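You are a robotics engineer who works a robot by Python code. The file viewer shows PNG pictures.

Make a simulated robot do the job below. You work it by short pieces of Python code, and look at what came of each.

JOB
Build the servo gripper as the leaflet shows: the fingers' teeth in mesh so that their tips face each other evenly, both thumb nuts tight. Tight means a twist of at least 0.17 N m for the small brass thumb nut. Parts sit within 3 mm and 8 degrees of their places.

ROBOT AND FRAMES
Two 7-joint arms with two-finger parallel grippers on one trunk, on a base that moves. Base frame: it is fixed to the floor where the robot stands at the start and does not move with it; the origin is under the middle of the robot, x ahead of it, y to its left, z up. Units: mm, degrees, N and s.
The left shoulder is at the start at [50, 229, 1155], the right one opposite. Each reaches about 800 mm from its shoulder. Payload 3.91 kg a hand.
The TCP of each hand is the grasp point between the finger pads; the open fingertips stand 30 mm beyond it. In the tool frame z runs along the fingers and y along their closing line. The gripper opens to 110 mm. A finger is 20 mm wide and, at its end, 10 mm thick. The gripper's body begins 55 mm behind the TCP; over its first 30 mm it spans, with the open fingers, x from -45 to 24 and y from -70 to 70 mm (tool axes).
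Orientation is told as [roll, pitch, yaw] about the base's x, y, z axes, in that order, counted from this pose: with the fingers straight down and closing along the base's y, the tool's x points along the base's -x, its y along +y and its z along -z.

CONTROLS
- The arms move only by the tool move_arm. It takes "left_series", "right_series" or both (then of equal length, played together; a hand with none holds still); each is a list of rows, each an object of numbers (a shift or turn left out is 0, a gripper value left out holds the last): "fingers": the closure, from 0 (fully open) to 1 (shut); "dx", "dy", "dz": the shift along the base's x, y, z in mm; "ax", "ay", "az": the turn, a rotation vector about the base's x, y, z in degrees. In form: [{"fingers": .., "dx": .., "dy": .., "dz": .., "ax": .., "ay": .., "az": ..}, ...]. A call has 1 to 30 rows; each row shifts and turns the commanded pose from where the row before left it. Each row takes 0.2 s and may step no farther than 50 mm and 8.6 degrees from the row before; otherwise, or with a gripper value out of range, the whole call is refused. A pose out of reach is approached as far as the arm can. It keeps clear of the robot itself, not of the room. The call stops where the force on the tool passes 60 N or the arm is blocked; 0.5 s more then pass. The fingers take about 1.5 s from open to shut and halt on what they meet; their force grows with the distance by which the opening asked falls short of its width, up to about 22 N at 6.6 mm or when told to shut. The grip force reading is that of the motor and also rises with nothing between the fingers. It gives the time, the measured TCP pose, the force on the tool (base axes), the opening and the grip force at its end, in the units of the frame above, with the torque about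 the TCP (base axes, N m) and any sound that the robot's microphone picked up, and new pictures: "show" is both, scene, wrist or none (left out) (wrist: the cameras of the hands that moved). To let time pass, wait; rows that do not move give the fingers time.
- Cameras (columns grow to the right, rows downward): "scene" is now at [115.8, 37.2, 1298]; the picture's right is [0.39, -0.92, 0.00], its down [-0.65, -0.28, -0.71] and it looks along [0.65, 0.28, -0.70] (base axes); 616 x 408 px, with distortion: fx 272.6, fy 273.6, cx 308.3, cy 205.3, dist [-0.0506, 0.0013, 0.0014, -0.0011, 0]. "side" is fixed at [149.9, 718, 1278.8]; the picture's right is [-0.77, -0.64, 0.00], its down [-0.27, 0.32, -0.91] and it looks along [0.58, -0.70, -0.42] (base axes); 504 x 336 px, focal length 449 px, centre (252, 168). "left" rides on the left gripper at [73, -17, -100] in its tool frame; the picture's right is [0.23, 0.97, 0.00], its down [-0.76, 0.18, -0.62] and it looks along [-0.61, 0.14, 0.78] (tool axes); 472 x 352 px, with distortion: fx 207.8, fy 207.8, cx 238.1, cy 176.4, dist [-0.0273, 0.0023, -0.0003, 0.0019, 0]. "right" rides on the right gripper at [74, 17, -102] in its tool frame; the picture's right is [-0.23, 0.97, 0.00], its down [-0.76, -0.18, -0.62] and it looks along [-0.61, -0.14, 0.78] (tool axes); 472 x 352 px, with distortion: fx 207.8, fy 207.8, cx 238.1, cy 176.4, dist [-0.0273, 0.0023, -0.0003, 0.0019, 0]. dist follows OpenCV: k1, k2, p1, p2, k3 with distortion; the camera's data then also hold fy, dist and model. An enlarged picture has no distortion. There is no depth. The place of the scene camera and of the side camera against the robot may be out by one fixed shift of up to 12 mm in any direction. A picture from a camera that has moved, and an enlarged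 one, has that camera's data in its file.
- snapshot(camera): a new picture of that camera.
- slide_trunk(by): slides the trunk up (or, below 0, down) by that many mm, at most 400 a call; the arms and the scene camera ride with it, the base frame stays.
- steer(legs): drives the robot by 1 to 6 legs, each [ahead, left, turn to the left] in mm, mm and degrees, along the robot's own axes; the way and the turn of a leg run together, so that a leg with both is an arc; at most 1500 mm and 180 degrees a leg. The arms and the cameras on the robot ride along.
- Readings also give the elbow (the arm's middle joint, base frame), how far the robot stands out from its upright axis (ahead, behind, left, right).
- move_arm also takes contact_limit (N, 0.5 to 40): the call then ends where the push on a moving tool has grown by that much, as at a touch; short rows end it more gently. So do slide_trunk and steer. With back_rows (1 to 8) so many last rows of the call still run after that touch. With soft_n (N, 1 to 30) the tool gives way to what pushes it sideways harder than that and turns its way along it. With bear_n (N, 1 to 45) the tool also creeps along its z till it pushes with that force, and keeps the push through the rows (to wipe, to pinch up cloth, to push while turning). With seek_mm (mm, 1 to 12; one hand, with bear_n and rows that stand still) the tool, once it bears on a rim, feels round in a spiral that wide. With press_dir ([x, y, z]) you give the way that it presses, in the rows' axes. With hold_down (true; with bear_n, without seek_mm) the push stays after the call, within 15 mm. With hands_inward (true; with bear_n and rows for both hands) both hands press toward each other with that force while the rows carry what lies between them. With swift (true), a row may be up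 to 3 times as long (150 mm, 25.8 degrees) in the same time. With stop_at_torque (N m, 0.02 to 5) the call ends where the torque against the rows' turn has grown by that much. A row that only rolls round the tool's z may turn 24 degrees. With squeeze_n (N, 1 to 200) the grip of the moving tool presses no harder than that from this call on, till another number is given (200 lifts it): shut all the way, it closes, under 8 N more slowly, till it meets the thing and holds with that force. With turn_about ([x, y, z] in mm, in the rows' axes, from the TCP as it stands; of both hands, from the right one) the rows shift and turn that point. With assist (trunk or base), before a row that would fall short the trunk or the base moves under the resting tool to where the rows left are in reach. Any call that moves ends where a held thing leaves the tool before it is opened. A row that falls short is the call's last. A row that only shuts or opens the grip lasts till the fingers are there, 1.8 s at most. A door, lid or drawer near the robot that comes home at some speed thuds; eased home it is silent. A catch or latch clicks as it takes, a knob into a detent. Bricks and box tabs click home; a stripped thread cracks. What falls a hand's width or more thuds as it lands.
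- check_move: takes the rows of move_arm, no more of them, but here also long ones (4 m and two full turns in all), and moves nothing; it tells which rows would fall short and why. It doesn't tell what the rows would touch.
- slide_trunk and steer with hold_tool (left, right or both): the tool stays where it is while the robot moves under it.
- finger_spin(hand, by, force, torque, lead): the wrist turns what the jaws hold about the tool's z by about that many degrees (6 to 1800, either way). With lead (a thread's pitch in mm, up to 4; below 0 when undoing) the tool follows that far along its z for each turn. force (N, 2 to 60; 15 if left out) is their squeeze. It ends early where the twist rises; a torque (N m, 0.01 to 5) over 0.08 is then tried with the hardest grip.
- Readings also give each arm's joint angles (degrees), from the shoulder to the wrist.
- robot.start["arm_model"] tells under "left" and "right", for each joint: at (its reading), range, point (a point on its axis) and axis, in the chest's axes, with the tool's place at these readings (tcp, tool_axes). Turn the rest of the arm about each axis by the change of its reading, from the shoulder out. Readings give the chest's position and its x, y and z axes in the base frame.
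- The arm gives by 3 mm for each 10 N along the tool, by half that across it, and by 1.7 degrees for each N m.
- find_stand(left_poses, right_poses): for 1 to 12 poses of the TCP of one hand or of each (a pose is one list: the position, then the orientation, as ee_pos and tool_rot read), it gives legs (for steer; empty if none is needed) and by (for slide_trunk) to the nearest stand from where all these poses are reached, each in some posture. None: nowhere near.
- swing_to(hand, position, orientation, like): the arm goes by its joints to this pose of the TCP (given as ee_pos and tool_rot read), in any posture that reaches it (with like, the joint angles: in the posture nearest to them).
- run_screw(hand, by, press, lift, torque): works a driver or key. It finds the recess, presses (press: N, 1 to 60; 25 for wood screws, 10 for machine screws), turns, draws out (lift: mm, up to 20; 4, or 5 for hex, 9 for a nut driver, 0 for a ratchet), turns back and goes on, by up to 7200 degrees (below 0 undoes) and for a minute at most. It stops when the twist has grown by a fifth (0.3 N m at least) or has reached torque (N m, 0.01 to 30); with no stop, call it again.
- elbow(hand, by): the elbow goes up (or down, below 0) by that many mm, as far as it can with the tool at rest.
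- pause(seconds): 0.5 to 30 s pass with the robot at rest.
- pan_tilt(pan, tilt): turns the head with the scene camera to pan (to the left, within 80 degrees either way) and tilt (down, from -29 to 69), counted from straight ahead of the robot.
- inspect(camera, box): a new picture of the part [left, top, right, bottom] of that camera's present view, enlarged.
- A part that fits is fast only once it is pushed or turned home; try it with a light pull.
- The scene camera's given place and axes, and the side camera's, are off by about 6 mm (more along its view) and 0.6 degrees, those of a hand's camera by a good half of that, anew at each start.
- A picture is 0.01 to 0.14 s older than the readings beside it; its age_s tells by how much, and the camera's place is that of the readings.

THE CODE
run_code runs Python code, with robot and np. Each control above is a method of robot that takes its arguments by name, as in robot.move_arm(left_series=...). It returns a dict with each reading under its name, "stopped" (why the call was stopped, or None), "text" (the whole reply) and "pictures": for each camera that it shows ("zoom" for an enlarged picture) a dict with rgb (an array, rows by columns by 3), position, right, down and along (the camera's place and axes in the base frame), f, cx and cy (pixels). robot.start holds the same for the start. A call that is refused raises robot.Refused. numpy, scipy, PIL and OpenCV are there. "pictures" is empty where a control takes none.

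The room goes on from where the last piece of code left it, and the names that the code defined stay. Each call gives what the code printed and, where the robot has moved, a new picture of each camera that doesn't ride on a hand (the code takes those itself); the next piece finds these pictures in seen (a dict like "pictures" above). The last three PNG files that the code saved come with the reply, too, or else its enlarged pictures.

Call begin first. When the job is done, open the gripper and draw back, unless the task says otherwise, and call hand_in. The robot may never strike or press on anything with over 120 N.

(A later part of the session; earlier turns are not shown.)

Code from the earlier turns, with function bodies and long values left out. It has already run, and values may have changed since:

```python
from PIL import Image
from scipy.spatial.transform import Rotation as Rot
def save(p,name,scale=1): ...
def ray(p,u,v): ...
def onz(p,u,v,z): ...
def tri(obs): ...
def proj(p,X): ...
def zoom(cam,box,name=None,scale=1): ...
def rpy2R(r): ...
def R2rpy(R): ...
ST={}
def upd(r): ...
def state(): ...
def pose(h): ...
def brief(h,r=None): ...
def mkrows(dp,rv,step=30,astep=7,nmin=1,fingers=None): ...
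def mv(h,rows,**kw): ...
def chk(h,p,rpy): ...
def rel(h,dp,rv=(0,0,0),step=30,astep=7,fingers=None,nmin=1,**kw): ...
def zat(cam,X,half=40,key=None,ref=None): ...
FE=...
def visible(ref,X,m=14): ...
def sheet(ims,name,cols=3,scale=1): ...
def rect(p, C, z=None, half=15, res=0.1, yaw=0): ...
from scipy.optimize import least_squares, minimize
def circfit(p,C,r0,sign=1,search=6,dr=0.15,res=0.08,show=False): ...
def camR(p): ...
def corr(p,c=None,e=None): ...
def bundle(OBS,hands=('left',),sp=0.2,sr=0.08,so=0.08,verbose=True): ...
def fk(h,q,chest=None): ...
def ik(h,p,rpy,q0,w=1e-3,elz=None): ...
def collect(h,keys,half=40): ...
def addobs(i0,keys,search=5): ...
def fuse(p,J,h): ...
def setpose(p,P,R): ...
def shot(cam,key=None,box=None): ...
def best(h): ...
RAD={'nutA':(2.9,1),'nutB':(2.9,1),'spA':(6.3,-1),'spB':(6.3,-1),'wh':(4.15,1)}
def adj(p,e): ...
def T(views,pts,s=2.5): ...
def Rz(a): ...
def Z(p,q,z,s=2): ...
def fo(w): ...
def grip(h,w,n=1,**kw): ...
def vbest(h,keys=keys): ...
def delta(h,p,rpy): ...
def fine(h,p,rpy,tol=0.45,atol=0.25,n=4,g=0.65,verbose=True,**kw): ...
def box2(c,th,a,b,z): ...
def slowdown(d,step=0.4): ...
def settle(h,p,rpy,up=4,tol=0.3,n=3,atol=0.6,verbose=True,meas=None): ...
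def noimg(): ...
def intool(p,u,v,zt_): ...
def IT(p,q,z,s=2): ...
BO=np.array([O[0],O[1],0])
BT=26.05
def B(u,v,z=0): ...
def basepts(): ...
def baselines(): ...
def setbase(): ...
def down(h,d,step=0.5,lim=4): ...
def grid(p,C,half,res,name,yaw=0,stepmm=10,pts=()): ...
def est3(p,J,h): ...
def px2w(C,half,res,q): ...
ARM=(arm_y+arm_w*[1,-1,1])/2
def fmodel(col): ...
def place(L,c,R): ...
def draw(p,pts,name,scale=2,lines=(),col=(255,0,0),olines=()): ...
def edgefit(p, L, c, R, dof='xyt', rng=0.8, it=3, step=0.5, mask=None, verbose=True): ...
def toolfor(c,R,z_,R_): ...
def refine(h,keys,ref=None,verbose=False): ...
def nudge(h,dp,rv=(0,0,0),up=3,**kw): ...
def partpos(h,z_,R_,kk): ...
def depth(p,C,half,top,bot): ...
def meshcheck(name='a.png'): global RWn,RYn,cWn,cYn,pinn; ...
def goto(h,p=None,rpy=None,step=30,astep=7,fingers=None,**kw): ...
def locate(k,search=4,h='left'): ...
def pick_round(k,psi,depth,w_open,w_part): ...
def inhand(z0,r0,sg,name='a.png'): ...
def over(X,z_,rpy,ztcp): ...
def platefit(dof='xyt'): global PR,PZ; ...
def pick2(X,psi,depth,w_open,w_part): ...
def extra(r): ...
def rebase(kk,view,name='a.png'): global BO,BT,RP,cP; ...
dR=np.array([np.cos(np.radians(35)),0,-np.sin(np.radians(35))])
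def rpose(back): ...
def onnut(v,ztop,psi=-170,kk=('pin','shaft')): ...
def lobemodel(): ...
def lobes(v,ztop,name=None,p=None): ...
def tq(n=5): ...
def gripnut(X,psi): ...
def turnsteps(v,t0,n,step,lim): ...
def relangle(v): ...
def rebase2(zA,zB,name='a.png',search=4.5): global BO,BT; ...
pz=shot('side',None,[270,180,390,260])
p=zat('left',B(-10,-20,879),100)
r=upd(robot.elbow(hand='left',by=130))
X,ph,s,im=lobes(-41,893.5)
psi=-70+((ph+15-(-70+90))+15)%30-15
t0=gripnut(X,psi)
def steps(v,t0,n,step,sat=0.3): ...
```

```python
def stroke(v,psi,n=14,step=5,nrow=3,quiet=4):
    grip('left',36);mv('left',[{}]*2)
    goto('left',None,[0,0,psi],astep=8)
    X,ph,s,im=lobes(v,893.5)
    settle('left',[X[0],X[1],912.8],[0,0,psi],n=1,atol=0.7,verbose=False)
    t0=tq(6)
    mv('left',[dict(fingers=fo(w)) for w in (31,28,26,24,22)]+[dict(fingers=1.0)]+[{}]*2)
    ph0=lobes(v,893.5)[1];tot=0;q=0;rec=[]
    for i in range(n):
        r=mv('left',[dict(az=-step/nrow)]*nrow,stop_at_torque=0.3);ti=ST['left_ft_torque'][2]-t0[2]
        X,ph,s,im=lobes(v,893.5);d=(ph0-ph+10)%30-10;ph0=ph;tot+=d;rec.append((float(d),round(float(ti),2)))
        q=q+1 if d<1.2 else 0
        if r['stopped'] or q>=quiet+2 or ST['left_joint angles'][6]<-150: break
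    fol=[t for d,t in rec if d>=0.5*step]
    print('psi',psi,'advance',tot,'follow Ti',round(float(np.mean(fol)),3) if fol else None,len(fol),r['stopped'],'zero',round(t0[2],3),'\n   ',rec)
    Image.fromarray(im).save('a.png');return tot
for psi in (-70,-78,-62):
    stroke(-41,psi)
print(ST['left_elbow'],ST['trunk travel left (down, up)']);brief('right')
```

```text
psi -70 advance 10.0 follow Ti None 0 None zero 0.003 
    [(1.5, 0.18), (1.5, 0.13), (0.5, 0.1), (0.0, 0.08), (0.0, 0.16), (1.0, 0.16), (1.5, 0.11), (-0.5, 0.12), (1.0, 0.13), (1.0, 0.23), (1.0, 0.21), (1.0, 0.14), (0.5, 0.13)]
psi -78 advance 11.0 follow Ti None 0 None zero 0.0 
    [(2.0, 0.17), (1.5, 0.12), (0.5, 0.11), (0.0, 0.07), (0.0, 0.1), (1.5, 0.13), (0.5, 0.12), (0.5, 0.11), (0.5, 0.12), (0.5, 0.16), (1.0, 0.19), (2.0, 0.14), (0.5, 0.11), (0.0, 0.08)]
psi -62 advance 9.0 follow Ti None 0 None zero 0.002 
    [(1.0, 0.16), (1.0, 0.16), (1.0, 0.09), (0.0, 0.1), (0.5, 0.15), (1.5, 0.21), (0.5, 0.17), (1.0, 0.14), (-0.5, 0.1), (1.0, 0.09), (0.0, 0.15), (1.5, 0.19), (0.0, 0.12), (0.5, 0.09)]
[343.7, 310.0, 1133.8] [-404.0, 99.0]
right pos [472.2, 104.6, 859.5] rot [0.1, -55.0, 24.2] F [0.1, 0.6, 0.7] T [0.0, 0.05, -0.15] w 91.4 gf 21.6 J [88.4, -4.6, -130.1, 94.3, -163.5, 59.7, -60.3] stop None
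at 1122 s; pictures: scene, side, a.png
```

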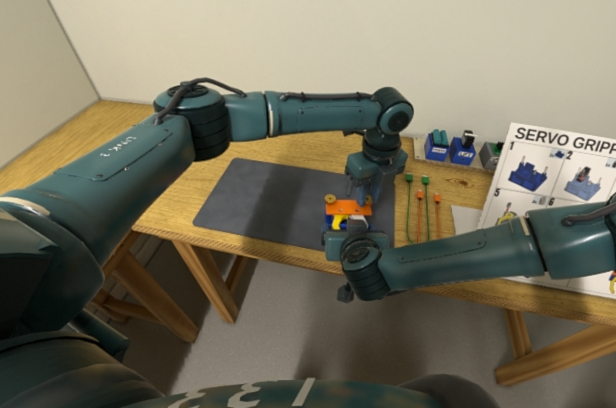

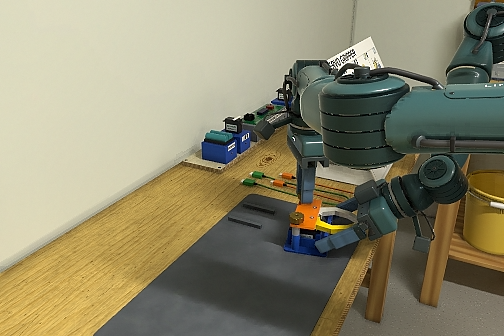

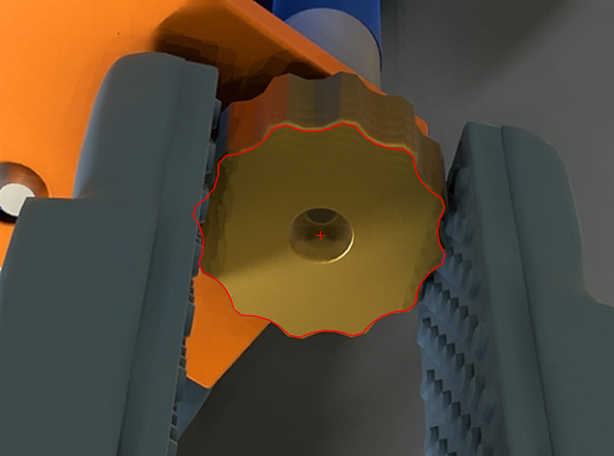

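```python
grip('left',36);mv('left',[{}]*2)
print('open: nut',lobes(-41,893.5)[1])
goto('left',None,[0,0,-50],astep=8);t0=tq(6);a=[]
for i in range(5):
    mv('left',[dict(az=-5/3)]*3,stop_at_torque=0.3);a.append(round(ST['left_ft_torque'][2]-t0[2],2))
print('free air',a)
state();X,ph0,s,im=lobes(-41,893.5);print('nut',ph0)
settle('left',[X[0],X[1],912.8],None or [0,0,ST['left_tool_rot'][2]],n=1,atol=0.7,verbose=False)
mv('left',[dict(fingers=fo(w)) for w in (31,28,26,24,22)]+[dict(fingers=1.0)]+[{}]*2)
for i in range(14):
    r=mv('left',[dict(az=-0.1)]*30,stop_at_torque=0.3);ti=ST['left_ft_torque'][2]-t0[2]
    X,ph,s,im=lobes(-41,893.5);print(ST['left_tool_rot'][2],'nut',ph,'rel',round((ph-ST['left_tool_rot'][2]-90)%30,1),'Ti %.2f'%ti,'R',ST['right_ft_torque'][2],'w',ST['left_grip_width'],ST['left_grip_force'],r['stopped'])
    if r['stopped']: break
grip('left',36);mv('left',[{}]*2);print('open: nut',lobes(-41,893.5,'a.png')[1])
```

```text
open: nut 19.0
free air [np.float64(-0.0), np.float64(0.02), np.float64(0.0), np.float64(0.02), np.float64(0.0)]
nut 19.5
-77.7 nut 17.0 rel 4.7 Ti 0.12 R -0.04 w 23.1 21.9 None
-80.9 nut 14.0 rel 4.9 Ti 0.08 R -0.07 w 23.4 21.4 None
-83.8 nut 12.0 rel 5.8 Ti 0.11 R -0.06 w 23.4 21.4 None
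-86.8 nut 9.5 rel 6.3 Ti 0.12 R -0.05 w 22.9 22.2 None
-89.9 nut 7.5 rel 7.4 Ti 0.15 R -0.1 w 22.9 21.1 None
-92.8 nut 5.5 rel 8.3 Ti 0.15 R -0.05 w 22.9 21.9 None
-95.8 nut 3.5 rel 9.3 Ti 0.12 R -0.16 w 22.9 21.4 None
-98.8 nut 2.0 rel 10.8 Ti 0.18 R -0.08 w 22.9 21.9 None
-101.8 nut 0.5 rel 12.3 Ti 0.12 R -0.09 w 22.9 21.7 None
-104.7 nut 0.0 rel 14.7 Ti 0.04 R -0.07 w 22.9 21.6 None
-108.0 nut 28.5 rel 16.5 Ti 0.11 R -0.1 w 22.9 21.5 None
-110.9 nut 28.0 rel 18.9 Ti 0.08 R -0.11 w 22.9 21.9 None
-113.7 nut 27.5 rel 21.2 Ti 0.09 R -0.15 w 22.9 21.6 None
-116.7 nut 25.0 rel 21.7 Ti 0.08 R -0.12 w 22.9 21.6 None
open: nut 25.0
at 1230 s; pictures: scene, side, a.png
```

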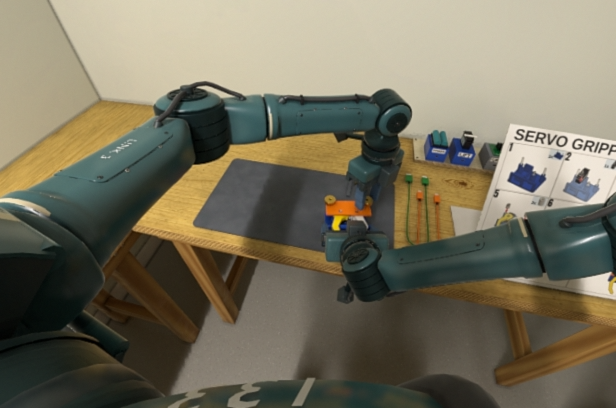

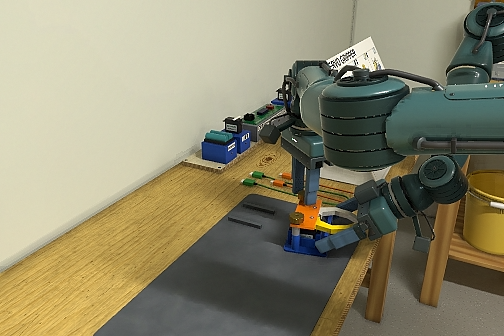

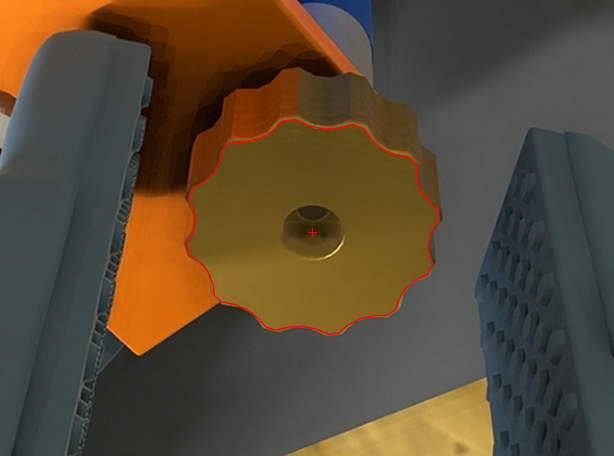

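```python
print([k for k in ST.keys()])
rel('left',[0,0,28],step=3,contact_limit=3)
r=upd(robot.elbow(hand='left',by=80));state()
X=B(0,41,893.5);goto('left',[X[0],X[1],941],[0,0,-70],step=10)
X,ph,s,im=lobes(41,893.5);print('nut',ph,Rz(-BT)@(X-BO))
d=delta('left',[X[0],X[1],915],None)[0];rel('left',d,step=2,contact_limit=3)
for psi in (-70,-80):
    print('start',lobes(41,893.5)[1]);stroke(41,psi)
grip('left',36);mv('left',[{}]*2);print('open: nut',lobes(41,893.5,'a.png')[1])
print(ST['left_elbow'],ST['trunk travel left (down, up)']);brief('right')
```

```text
['stopped', 'text', 'clock', 'left_ee_pos', 'left_tool_rot', 'left_contact_force', 'left_ft_torque', 'left_grip_width', 'left_grip_force', 'left_joint angles', 'left_elbow', 'right_ee_pos', 'right_tool_rot', 'right_contact_force', 'right_ft_torque', 'right_grip_width', 'right_grip_force', 'right_joint angles', 'right_elbow', 'trunk travel left (down, up)', 'robot x, y, heading', 'stands out', 'chest position', 'chest axes', 'head pan, tilt', "right joints allow a turn about the tool's z of", "left joints allow a turn about the tool's z of", 'left_mean force', 'right_mean force', 'stopped in row 30 (left hand)', 'stopped in row 27 (left hand)', 'stopped in row 9 (left hand)', 'stopped in row 28 (left hand)', 'stopped in row 5 (left hand)', 'fingers rolled', 'strokes']
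nut 27.0 [ -0.36196469  40.71330353 893.5       ]
start 28.5
psi -70 advance 5.5 follow Ti None 0 None zero -0.002 
    [(1.5, 0.19), (1.5, 0.2), (0.5, 0.13), (0.5, 0.09), (0.0, 0.11), (0.0, 0.18), (1.0, 0.16), (0.5, 0.14)]
start 21.0
psi -80 advance 9.0 follow Ti None 0 None zero -0.005 
    [(2.0, 0.21), (0.5, 0.12), (0.0, 0.04), (0.0, 0.11), (0.0, 0.15), (1.5, 0.15), (0.5, 0.15), (0.5, 0.12), (0.5, 0.15), (1.5, 0.18), (1.0, 0.2), (0.5, 0.12), (0.0, 0.1), (0.5, 0.09)]
open: nut 12.5
[314.8, 387.9, 1150.2] [-404.0, 99.0]
right pos [472.0, 104.5, 859.5] rot [0.1, -55.1, 24.3] F [-0.5, 0.1, -1.0] T [-0.02, -0.01, -0.07] w 91.4 gf 21.3 J [89.3, -5.1, -130.8, 94.6, -163.1, 59.5, -59.5] stop None
at 1281 s; pictures: scene, side, a.png
```

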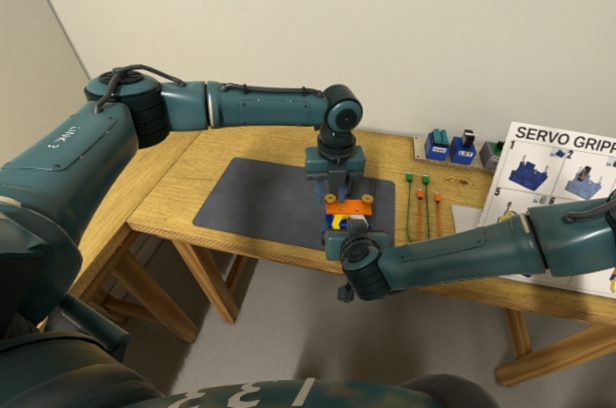

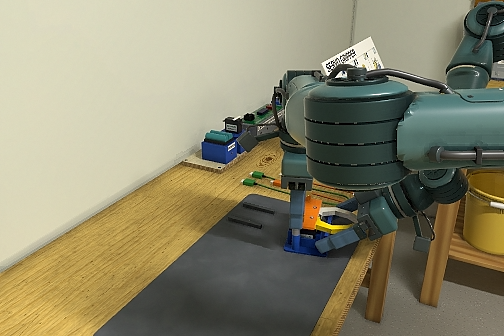

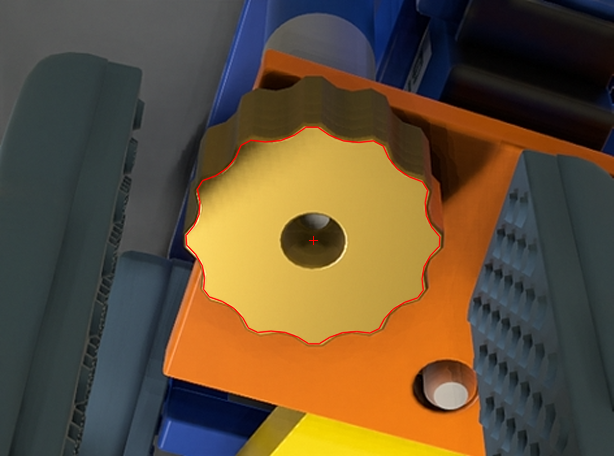

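```python
goto('left',None,[0,0,-80],astep=8);X,ph0,s,im=lobes(41,893.5);print('nut',ph0)
settle('left',[X[0],X[1],912.8],[0,0,-80],n=1,atol=0.7,verbose=False);t0=tq(6)
mv('left',[dict(fingers=fo(w)) for w in (31,28,26,24,22)]+[dict(fingers=1.0)]+[{}]*2)
tot=0;rec=[]
for i in range(14):
    r=mv('left',[dict(az=-0.12)]*30,stop_at_torque=0.3);ti=ST['left_ft_torque'][2]-t0[2]
    X,ph,s,im=lobes(41,893.5);d=(ph0-ph+10)%30-10;ph0=ph;tot+=d;rec.append((float(d),round(float(ti),2)))
    if r['stopped'] or tot>24: break
print(tot,rec,r['stopped'])
grip('left',36);mv('left',[{}]*2);print('open: nut',lobes(41,893.5)[1])
print('check with quick steps');stroke(41,-75,n=9)
grip('left',37);mv('left',[{}]*2);print([k for k in ST.keys() if 'sound' in k or 'hear' in k or 'mic' in k])
```

```text
nut 12.5
24.5 [(2.0, 0.1), (2.0, 0.09), (2.0, 0.14), (3.0, 0.11), (3.0, 0.08), (3.0, 0.13), (3.0, 0.15), (3.5, 0.1), (3.0, 0.2)] None
open: nut 17.5
check with quick steps
psi -75 advance 4.0 follow Ti None 0 None zero 0.0 
    [(1.5, 0.11), (1.5, 0.08), (-1.0, 0.12), (0.5, 0.2), (0.5, 0.17), (0.5, 0.08), (0.0, 0.14), (0.5, 0.15)]
[]
at 1370 s; pictures: scene, side, a.png
```

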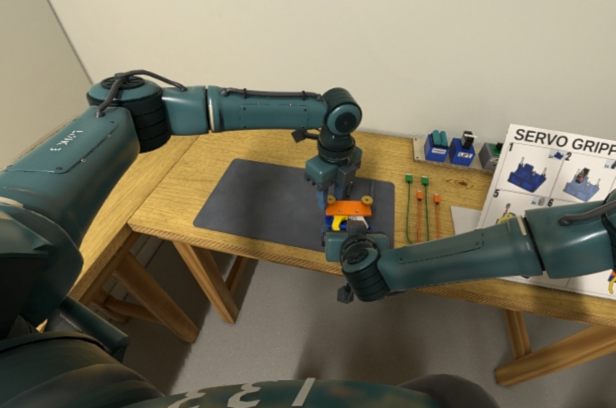

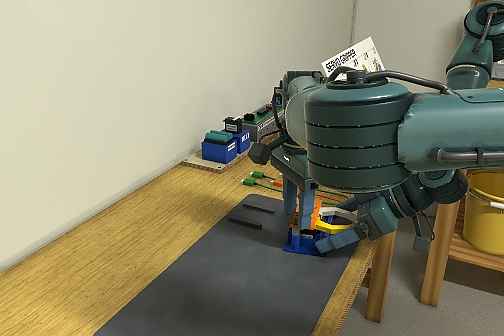

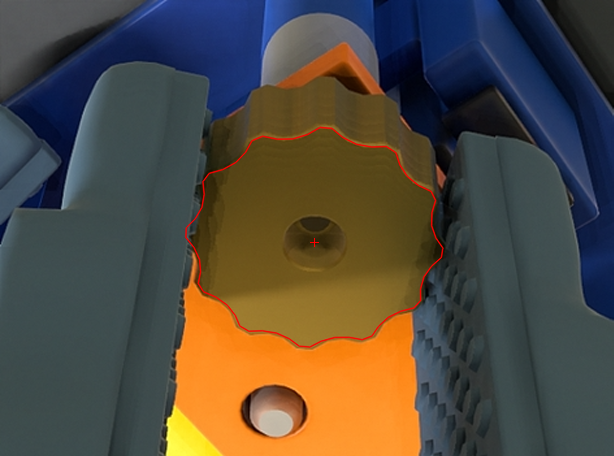

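```python
rel('left',[0,0,28],step=3,contact_limit=3)
goto('left',[535,135,985],[0,0,-150],fingers=0,step=15)
mv('right',[dict(fingers=fo(w)) for w in (90,94,98,104,110)]+[{}]*3);state();brief('right')
back=-(Rz(BT)@dR)
rel('right',back*40,step=2,contact_limit=3);rel('right',back*52,step=5,contact_limit=4);state();brief('right')
RG1=shot('right',None,[195,105,305,187]);save(RG1,'a.png',2)
def flip(p): return np.ascontiguousarray(p['rgb'][::-1,::-1])
n1=shot('right',None,[243,112,323,172]);n2=shot('right',None,[178,124,258,184]);sheet([flip(n1),flip(n2)],'b.png',2,1.5)
```

```text
right pos [472.0, 104.6, 859.6] rot [0.1, -55.0, 24.4] F [0.6, 0.6, 1.1] T [0.01, 0.03, 0.02] w 109.8 gf 0.0 J [90.2, -4.9, -130.4, 95.3, -162.5, 59.5, -59.8] stop None
right pos [404.6, 72.0, 911.2] rot [0.1, -55.1, 24.4] F [0.0, 0.1, -0.4] T [0.01, 0.01, 0.01] w 109.8 gf 0.1 J [97.0, -0.3, -127.4, 116.7, -160.5, 72.9, -57.1] stop None
at 1385 s; pictures: scene, side, a.png, b.png
```

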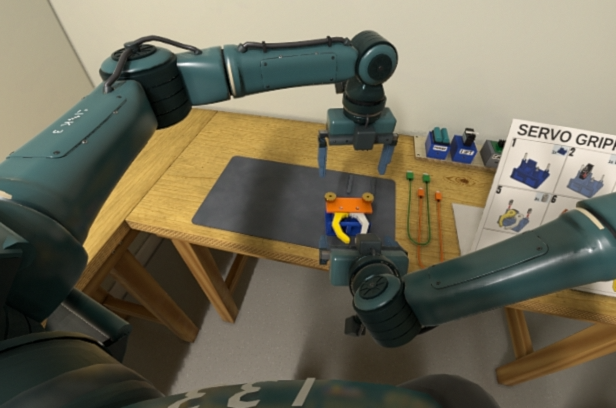

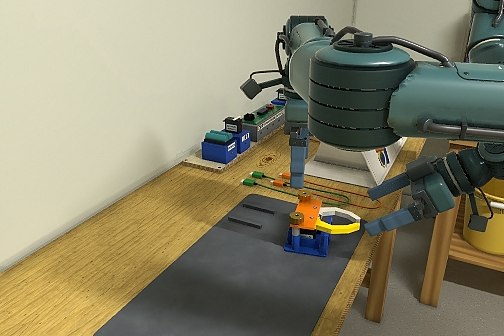

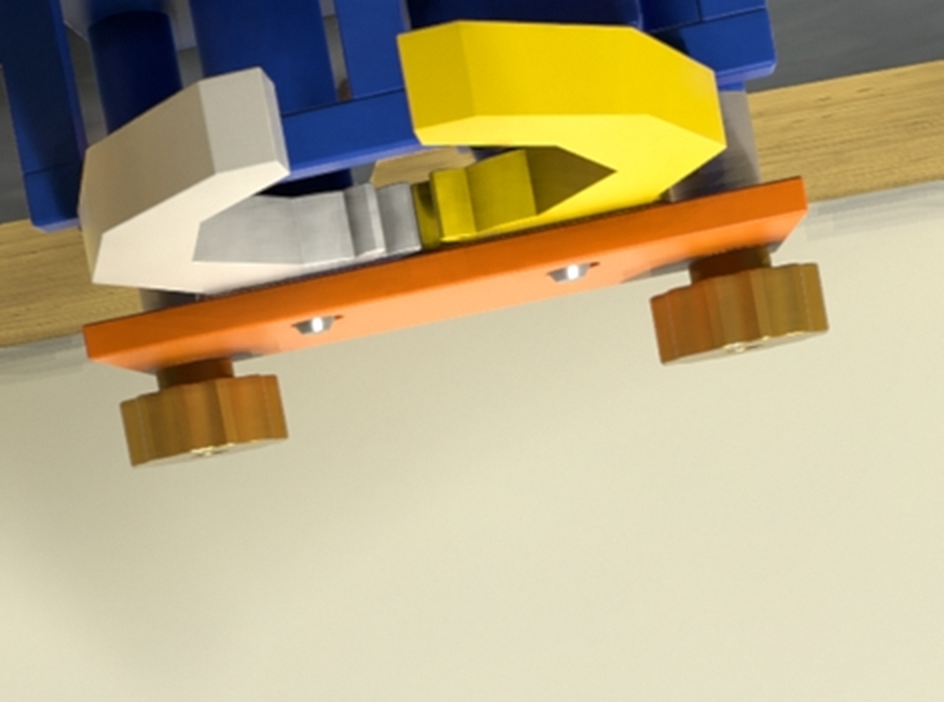

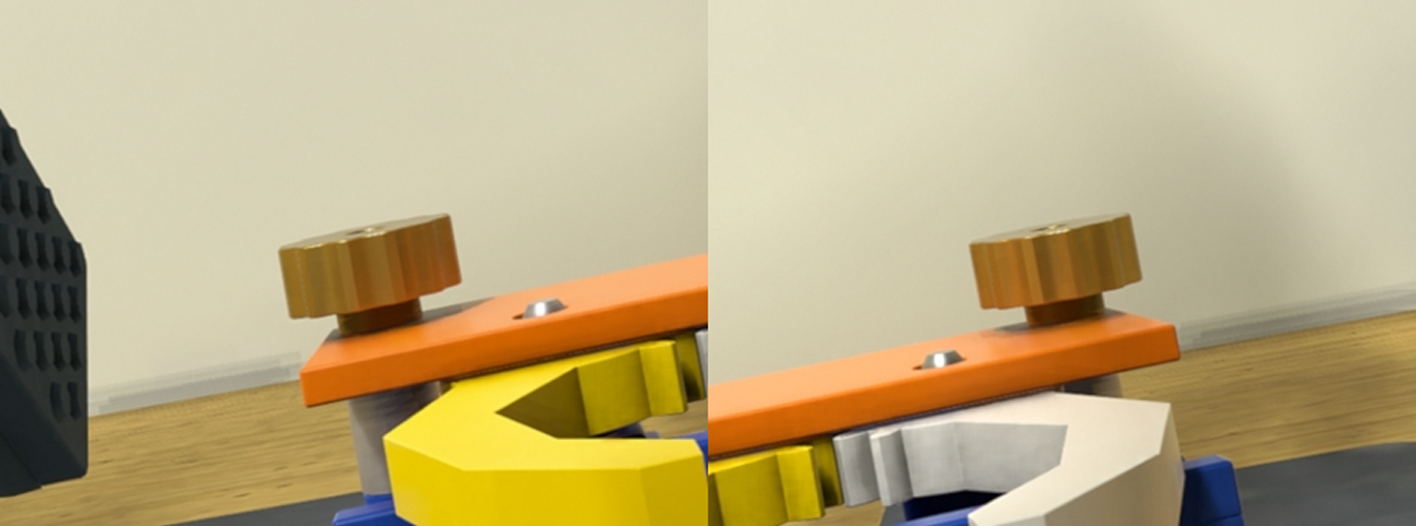

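```python
goto('right',rpose(130)+[0,0,50],[0,-55,BT],step=15)
print(chk('right',[310,-200,1120],[0,0,0]))
goto('right',[310,-200,1120],[0,0,0],step=20,astep=5);brief('right')
goto('left',[500,130,975],[0,0,-70],step=15);goto('left',[490,120,975],[0,0,BT-10],step=15)
rebase2(893.5,893.5,'b.png')
p=zat('left',B(-45,0,873),110)
mk=lambda S:np.linalg.norm(S,axis=1)>22
cY,RY=edgefit(p,fmodel('y')[:1],B(-22,18,873.5),Rz(BT-90),rng=1.5,mask=mk);cW,RW=edgefit(p,fmodel('w')[:1],B(-22,-18,873.5),Rz(BT+90),rng=1.5,mask=mk)
for n,c,R,s in(('W',cW,RW,-1),('Y',cY,RY,1)): print(n,(Rz(-BT)@(c-BO)).round(2),Rot.from_matrix(Rz(-BT)@R).as_euler('xyz',degrees=True).round(2),'tip',(Rz(-BT)@(c+R@(ARM[4]*[1,s,1])-BO)).round(1))
Image.fromarray(rect(p,B(-42,0,875),half=(72,65),res=0.17,yaw=BT)).save('a.png')
```

```text
every row is in reach
right pos [310.4, -199.4, 1119.6] rot [0.2, 0.0, 0.2] F [-0.3, -0.1, -0.1] T [-0.01, -0.03, 0.0] w 109.8 gf 0.1 J [132.5, 56.3, -105.2, 128.8, -59.2, 91.9, -110.3] stop None
pin [-21.72 -18.53 880.6 ] 1.22
shaft [-21.86  17.43 880.6 ] 1.12
nutA [  0.1   40.37 893.5 ] 1.34
nutB [ -0.09 -41.48 893.5 ] 1.32
base [531.46 131.09   0.  ] 24.8 [-0.21 -0.03  0.01  0.    0.01  0.05  0.18 -0.03]
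edgefit xyt [-0.13 -0.3   0.54] n 277 / 286 med 0.133
edgefit xyt [-0.75  0.6  -1.49] n 268 / 286 med 0.146
W [-22.6  -18.75 873.5 ] [ 0.    0.   88.51] tip [-103.1   -6.1  873.5]
Y [-22.3   18.13 873.5 ] [  0.     0.   -89.46] tip [-103.     6.8  873.5]
at 1398 s; pictures: scene, side, b.png, a.png
```

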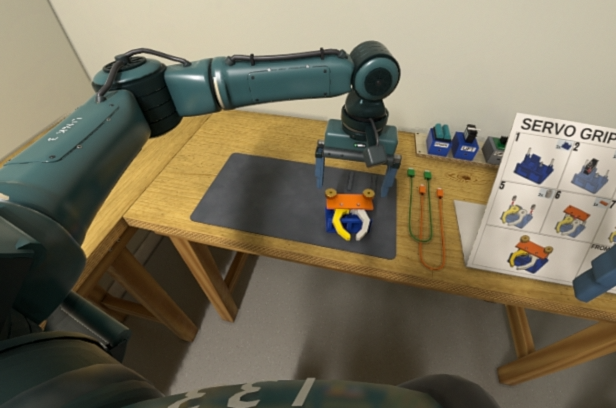

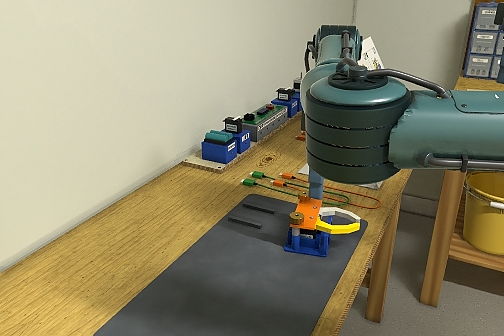

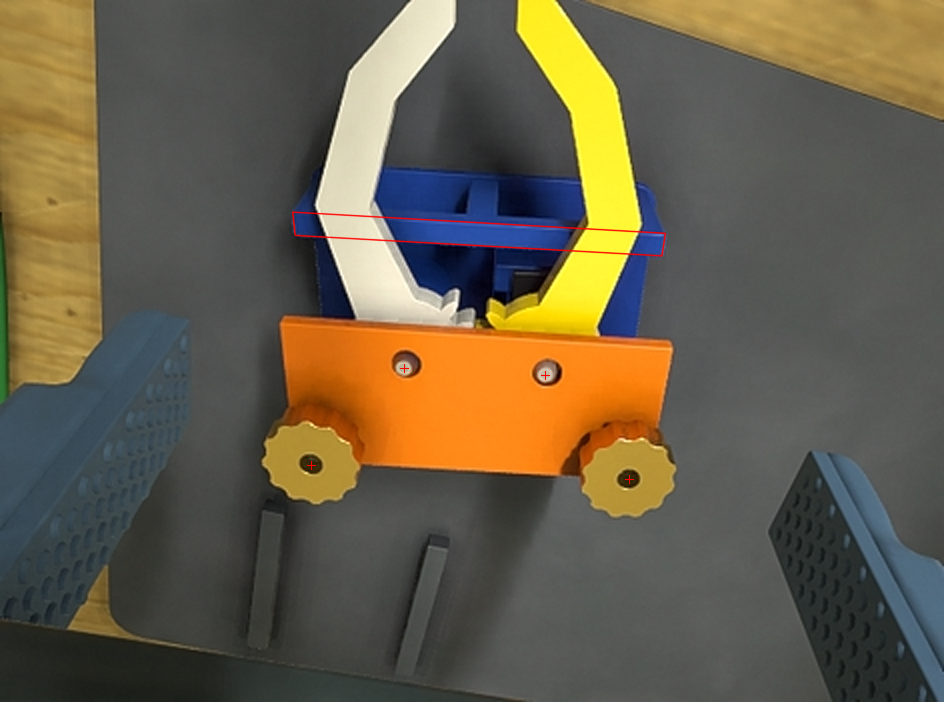

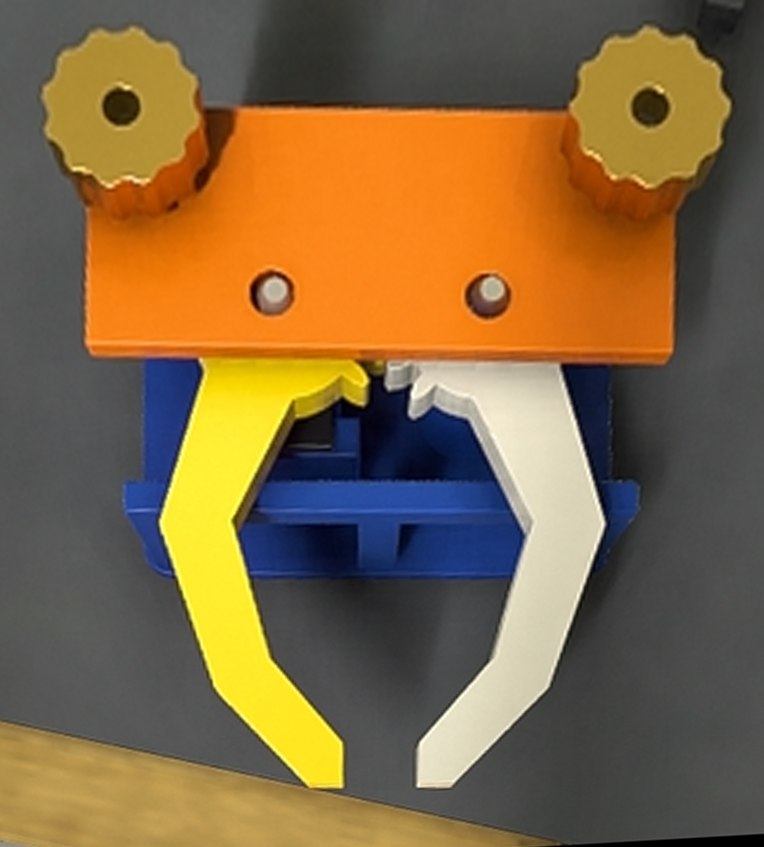

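```python
goto('left',[490,130,1030],[0,0,0],step=15);print(chk('left',[380,340,1090],[0,0,0]));goto('left',[380,340,1090],[0,0,0],step=20);brief('left')
upd(robot.pan_tilt(pan=-15,tilt=38));state()
p=shot('scene');
pz=shot('scene',None,[255,115,465,275]);save(pz,'a.png',1.8)
upd(robot.pan_tilt(pan=23,tilt=45));state()
pz=shot('scene',None,[295,180,400,260]);save(pz,'b.png',1.5)
pz=shot('side',None,[265,180,385,265]);save(pz,'c.png',1.8)
```

```text
every row is in reach
left pos [380.2, 340.3, 1090.3] rot [0.3, -0.1, -0.1] F [0.2, -0.9, 0.3] T [-0.01, -0.01, -0.02] w 109.8 gf 0.1 J [95.2, 71.9, -71.8, 113.2, 100.8, -110.5, 43.3] stop None
at 1407 s; pictures: scene, side, a.png, b.png, c.png
```

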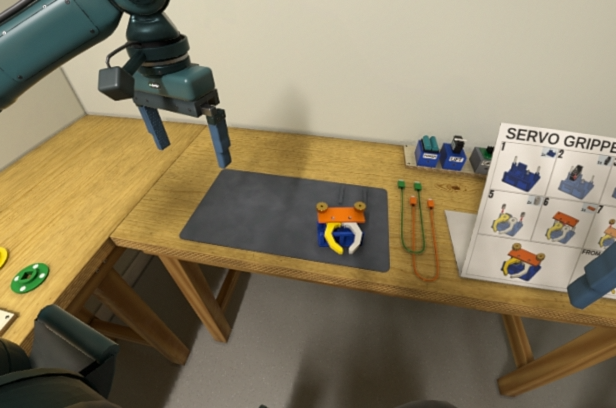

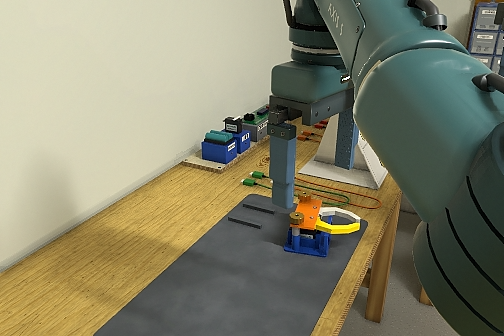

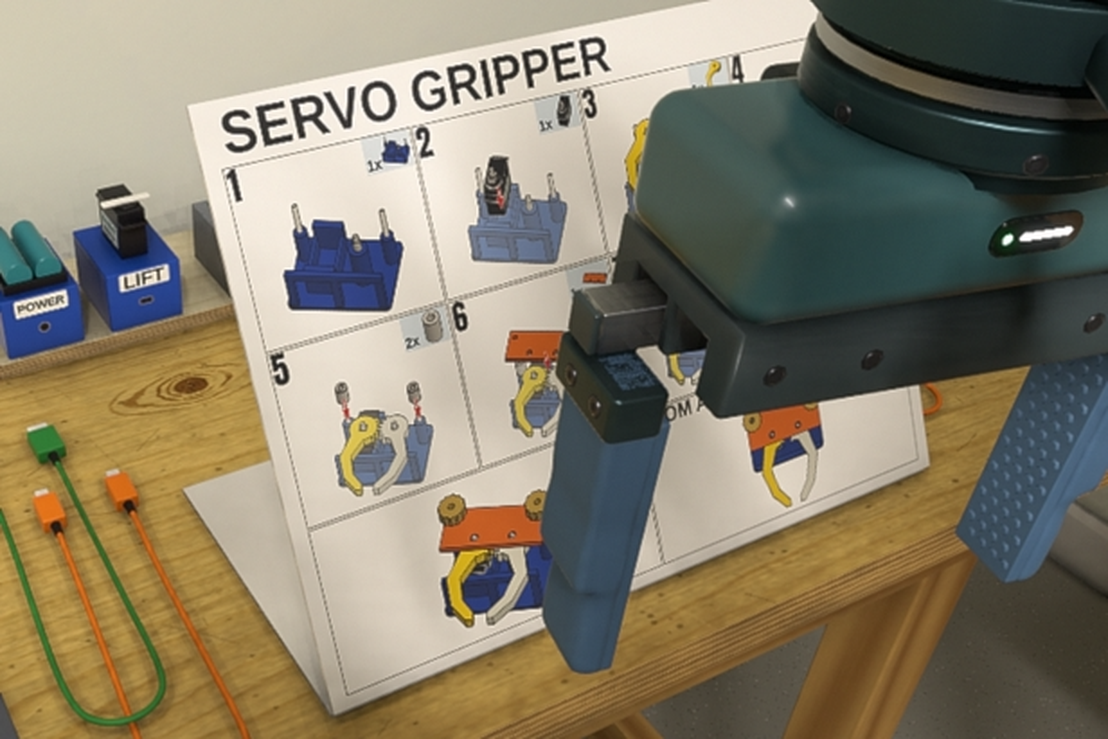

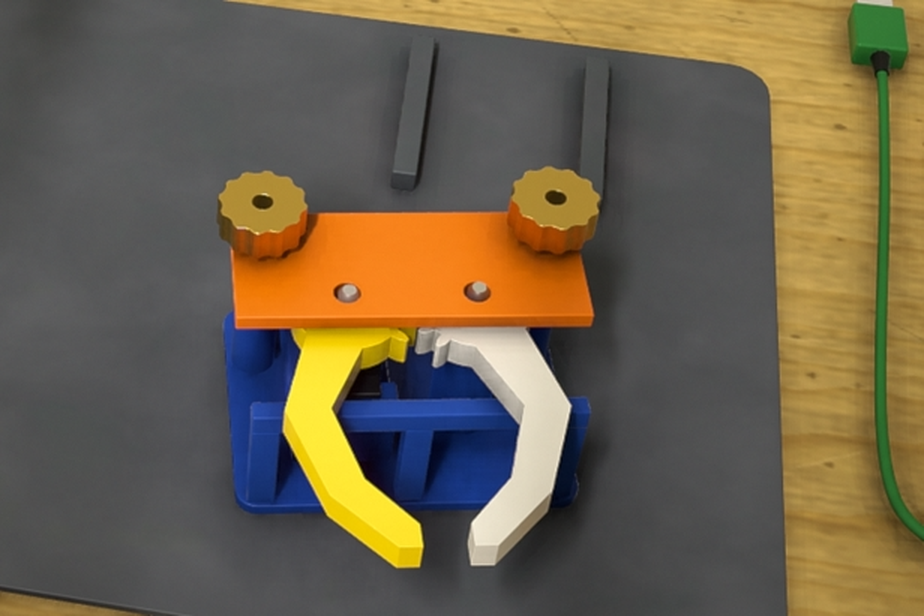

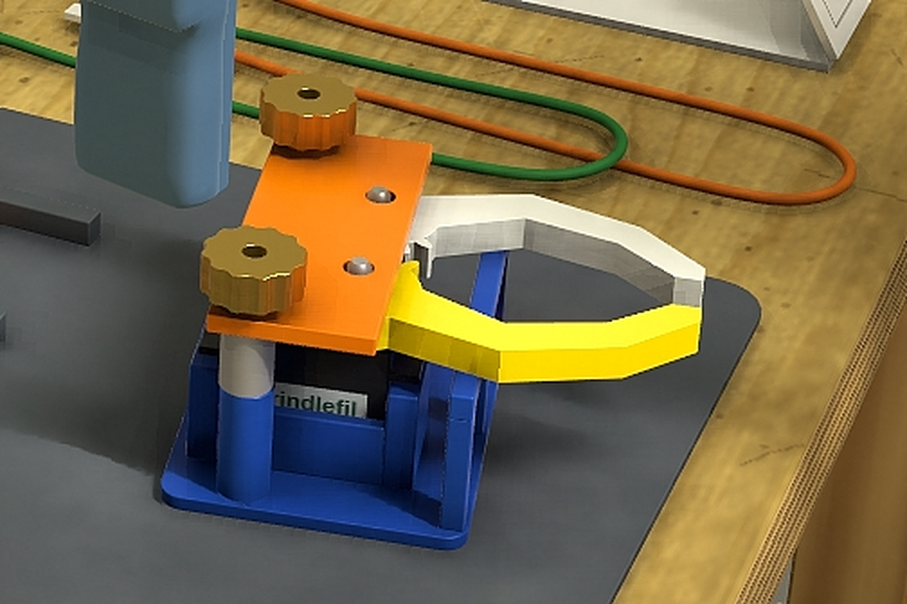

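Request:
hand_in()

```text
Handed in.
```

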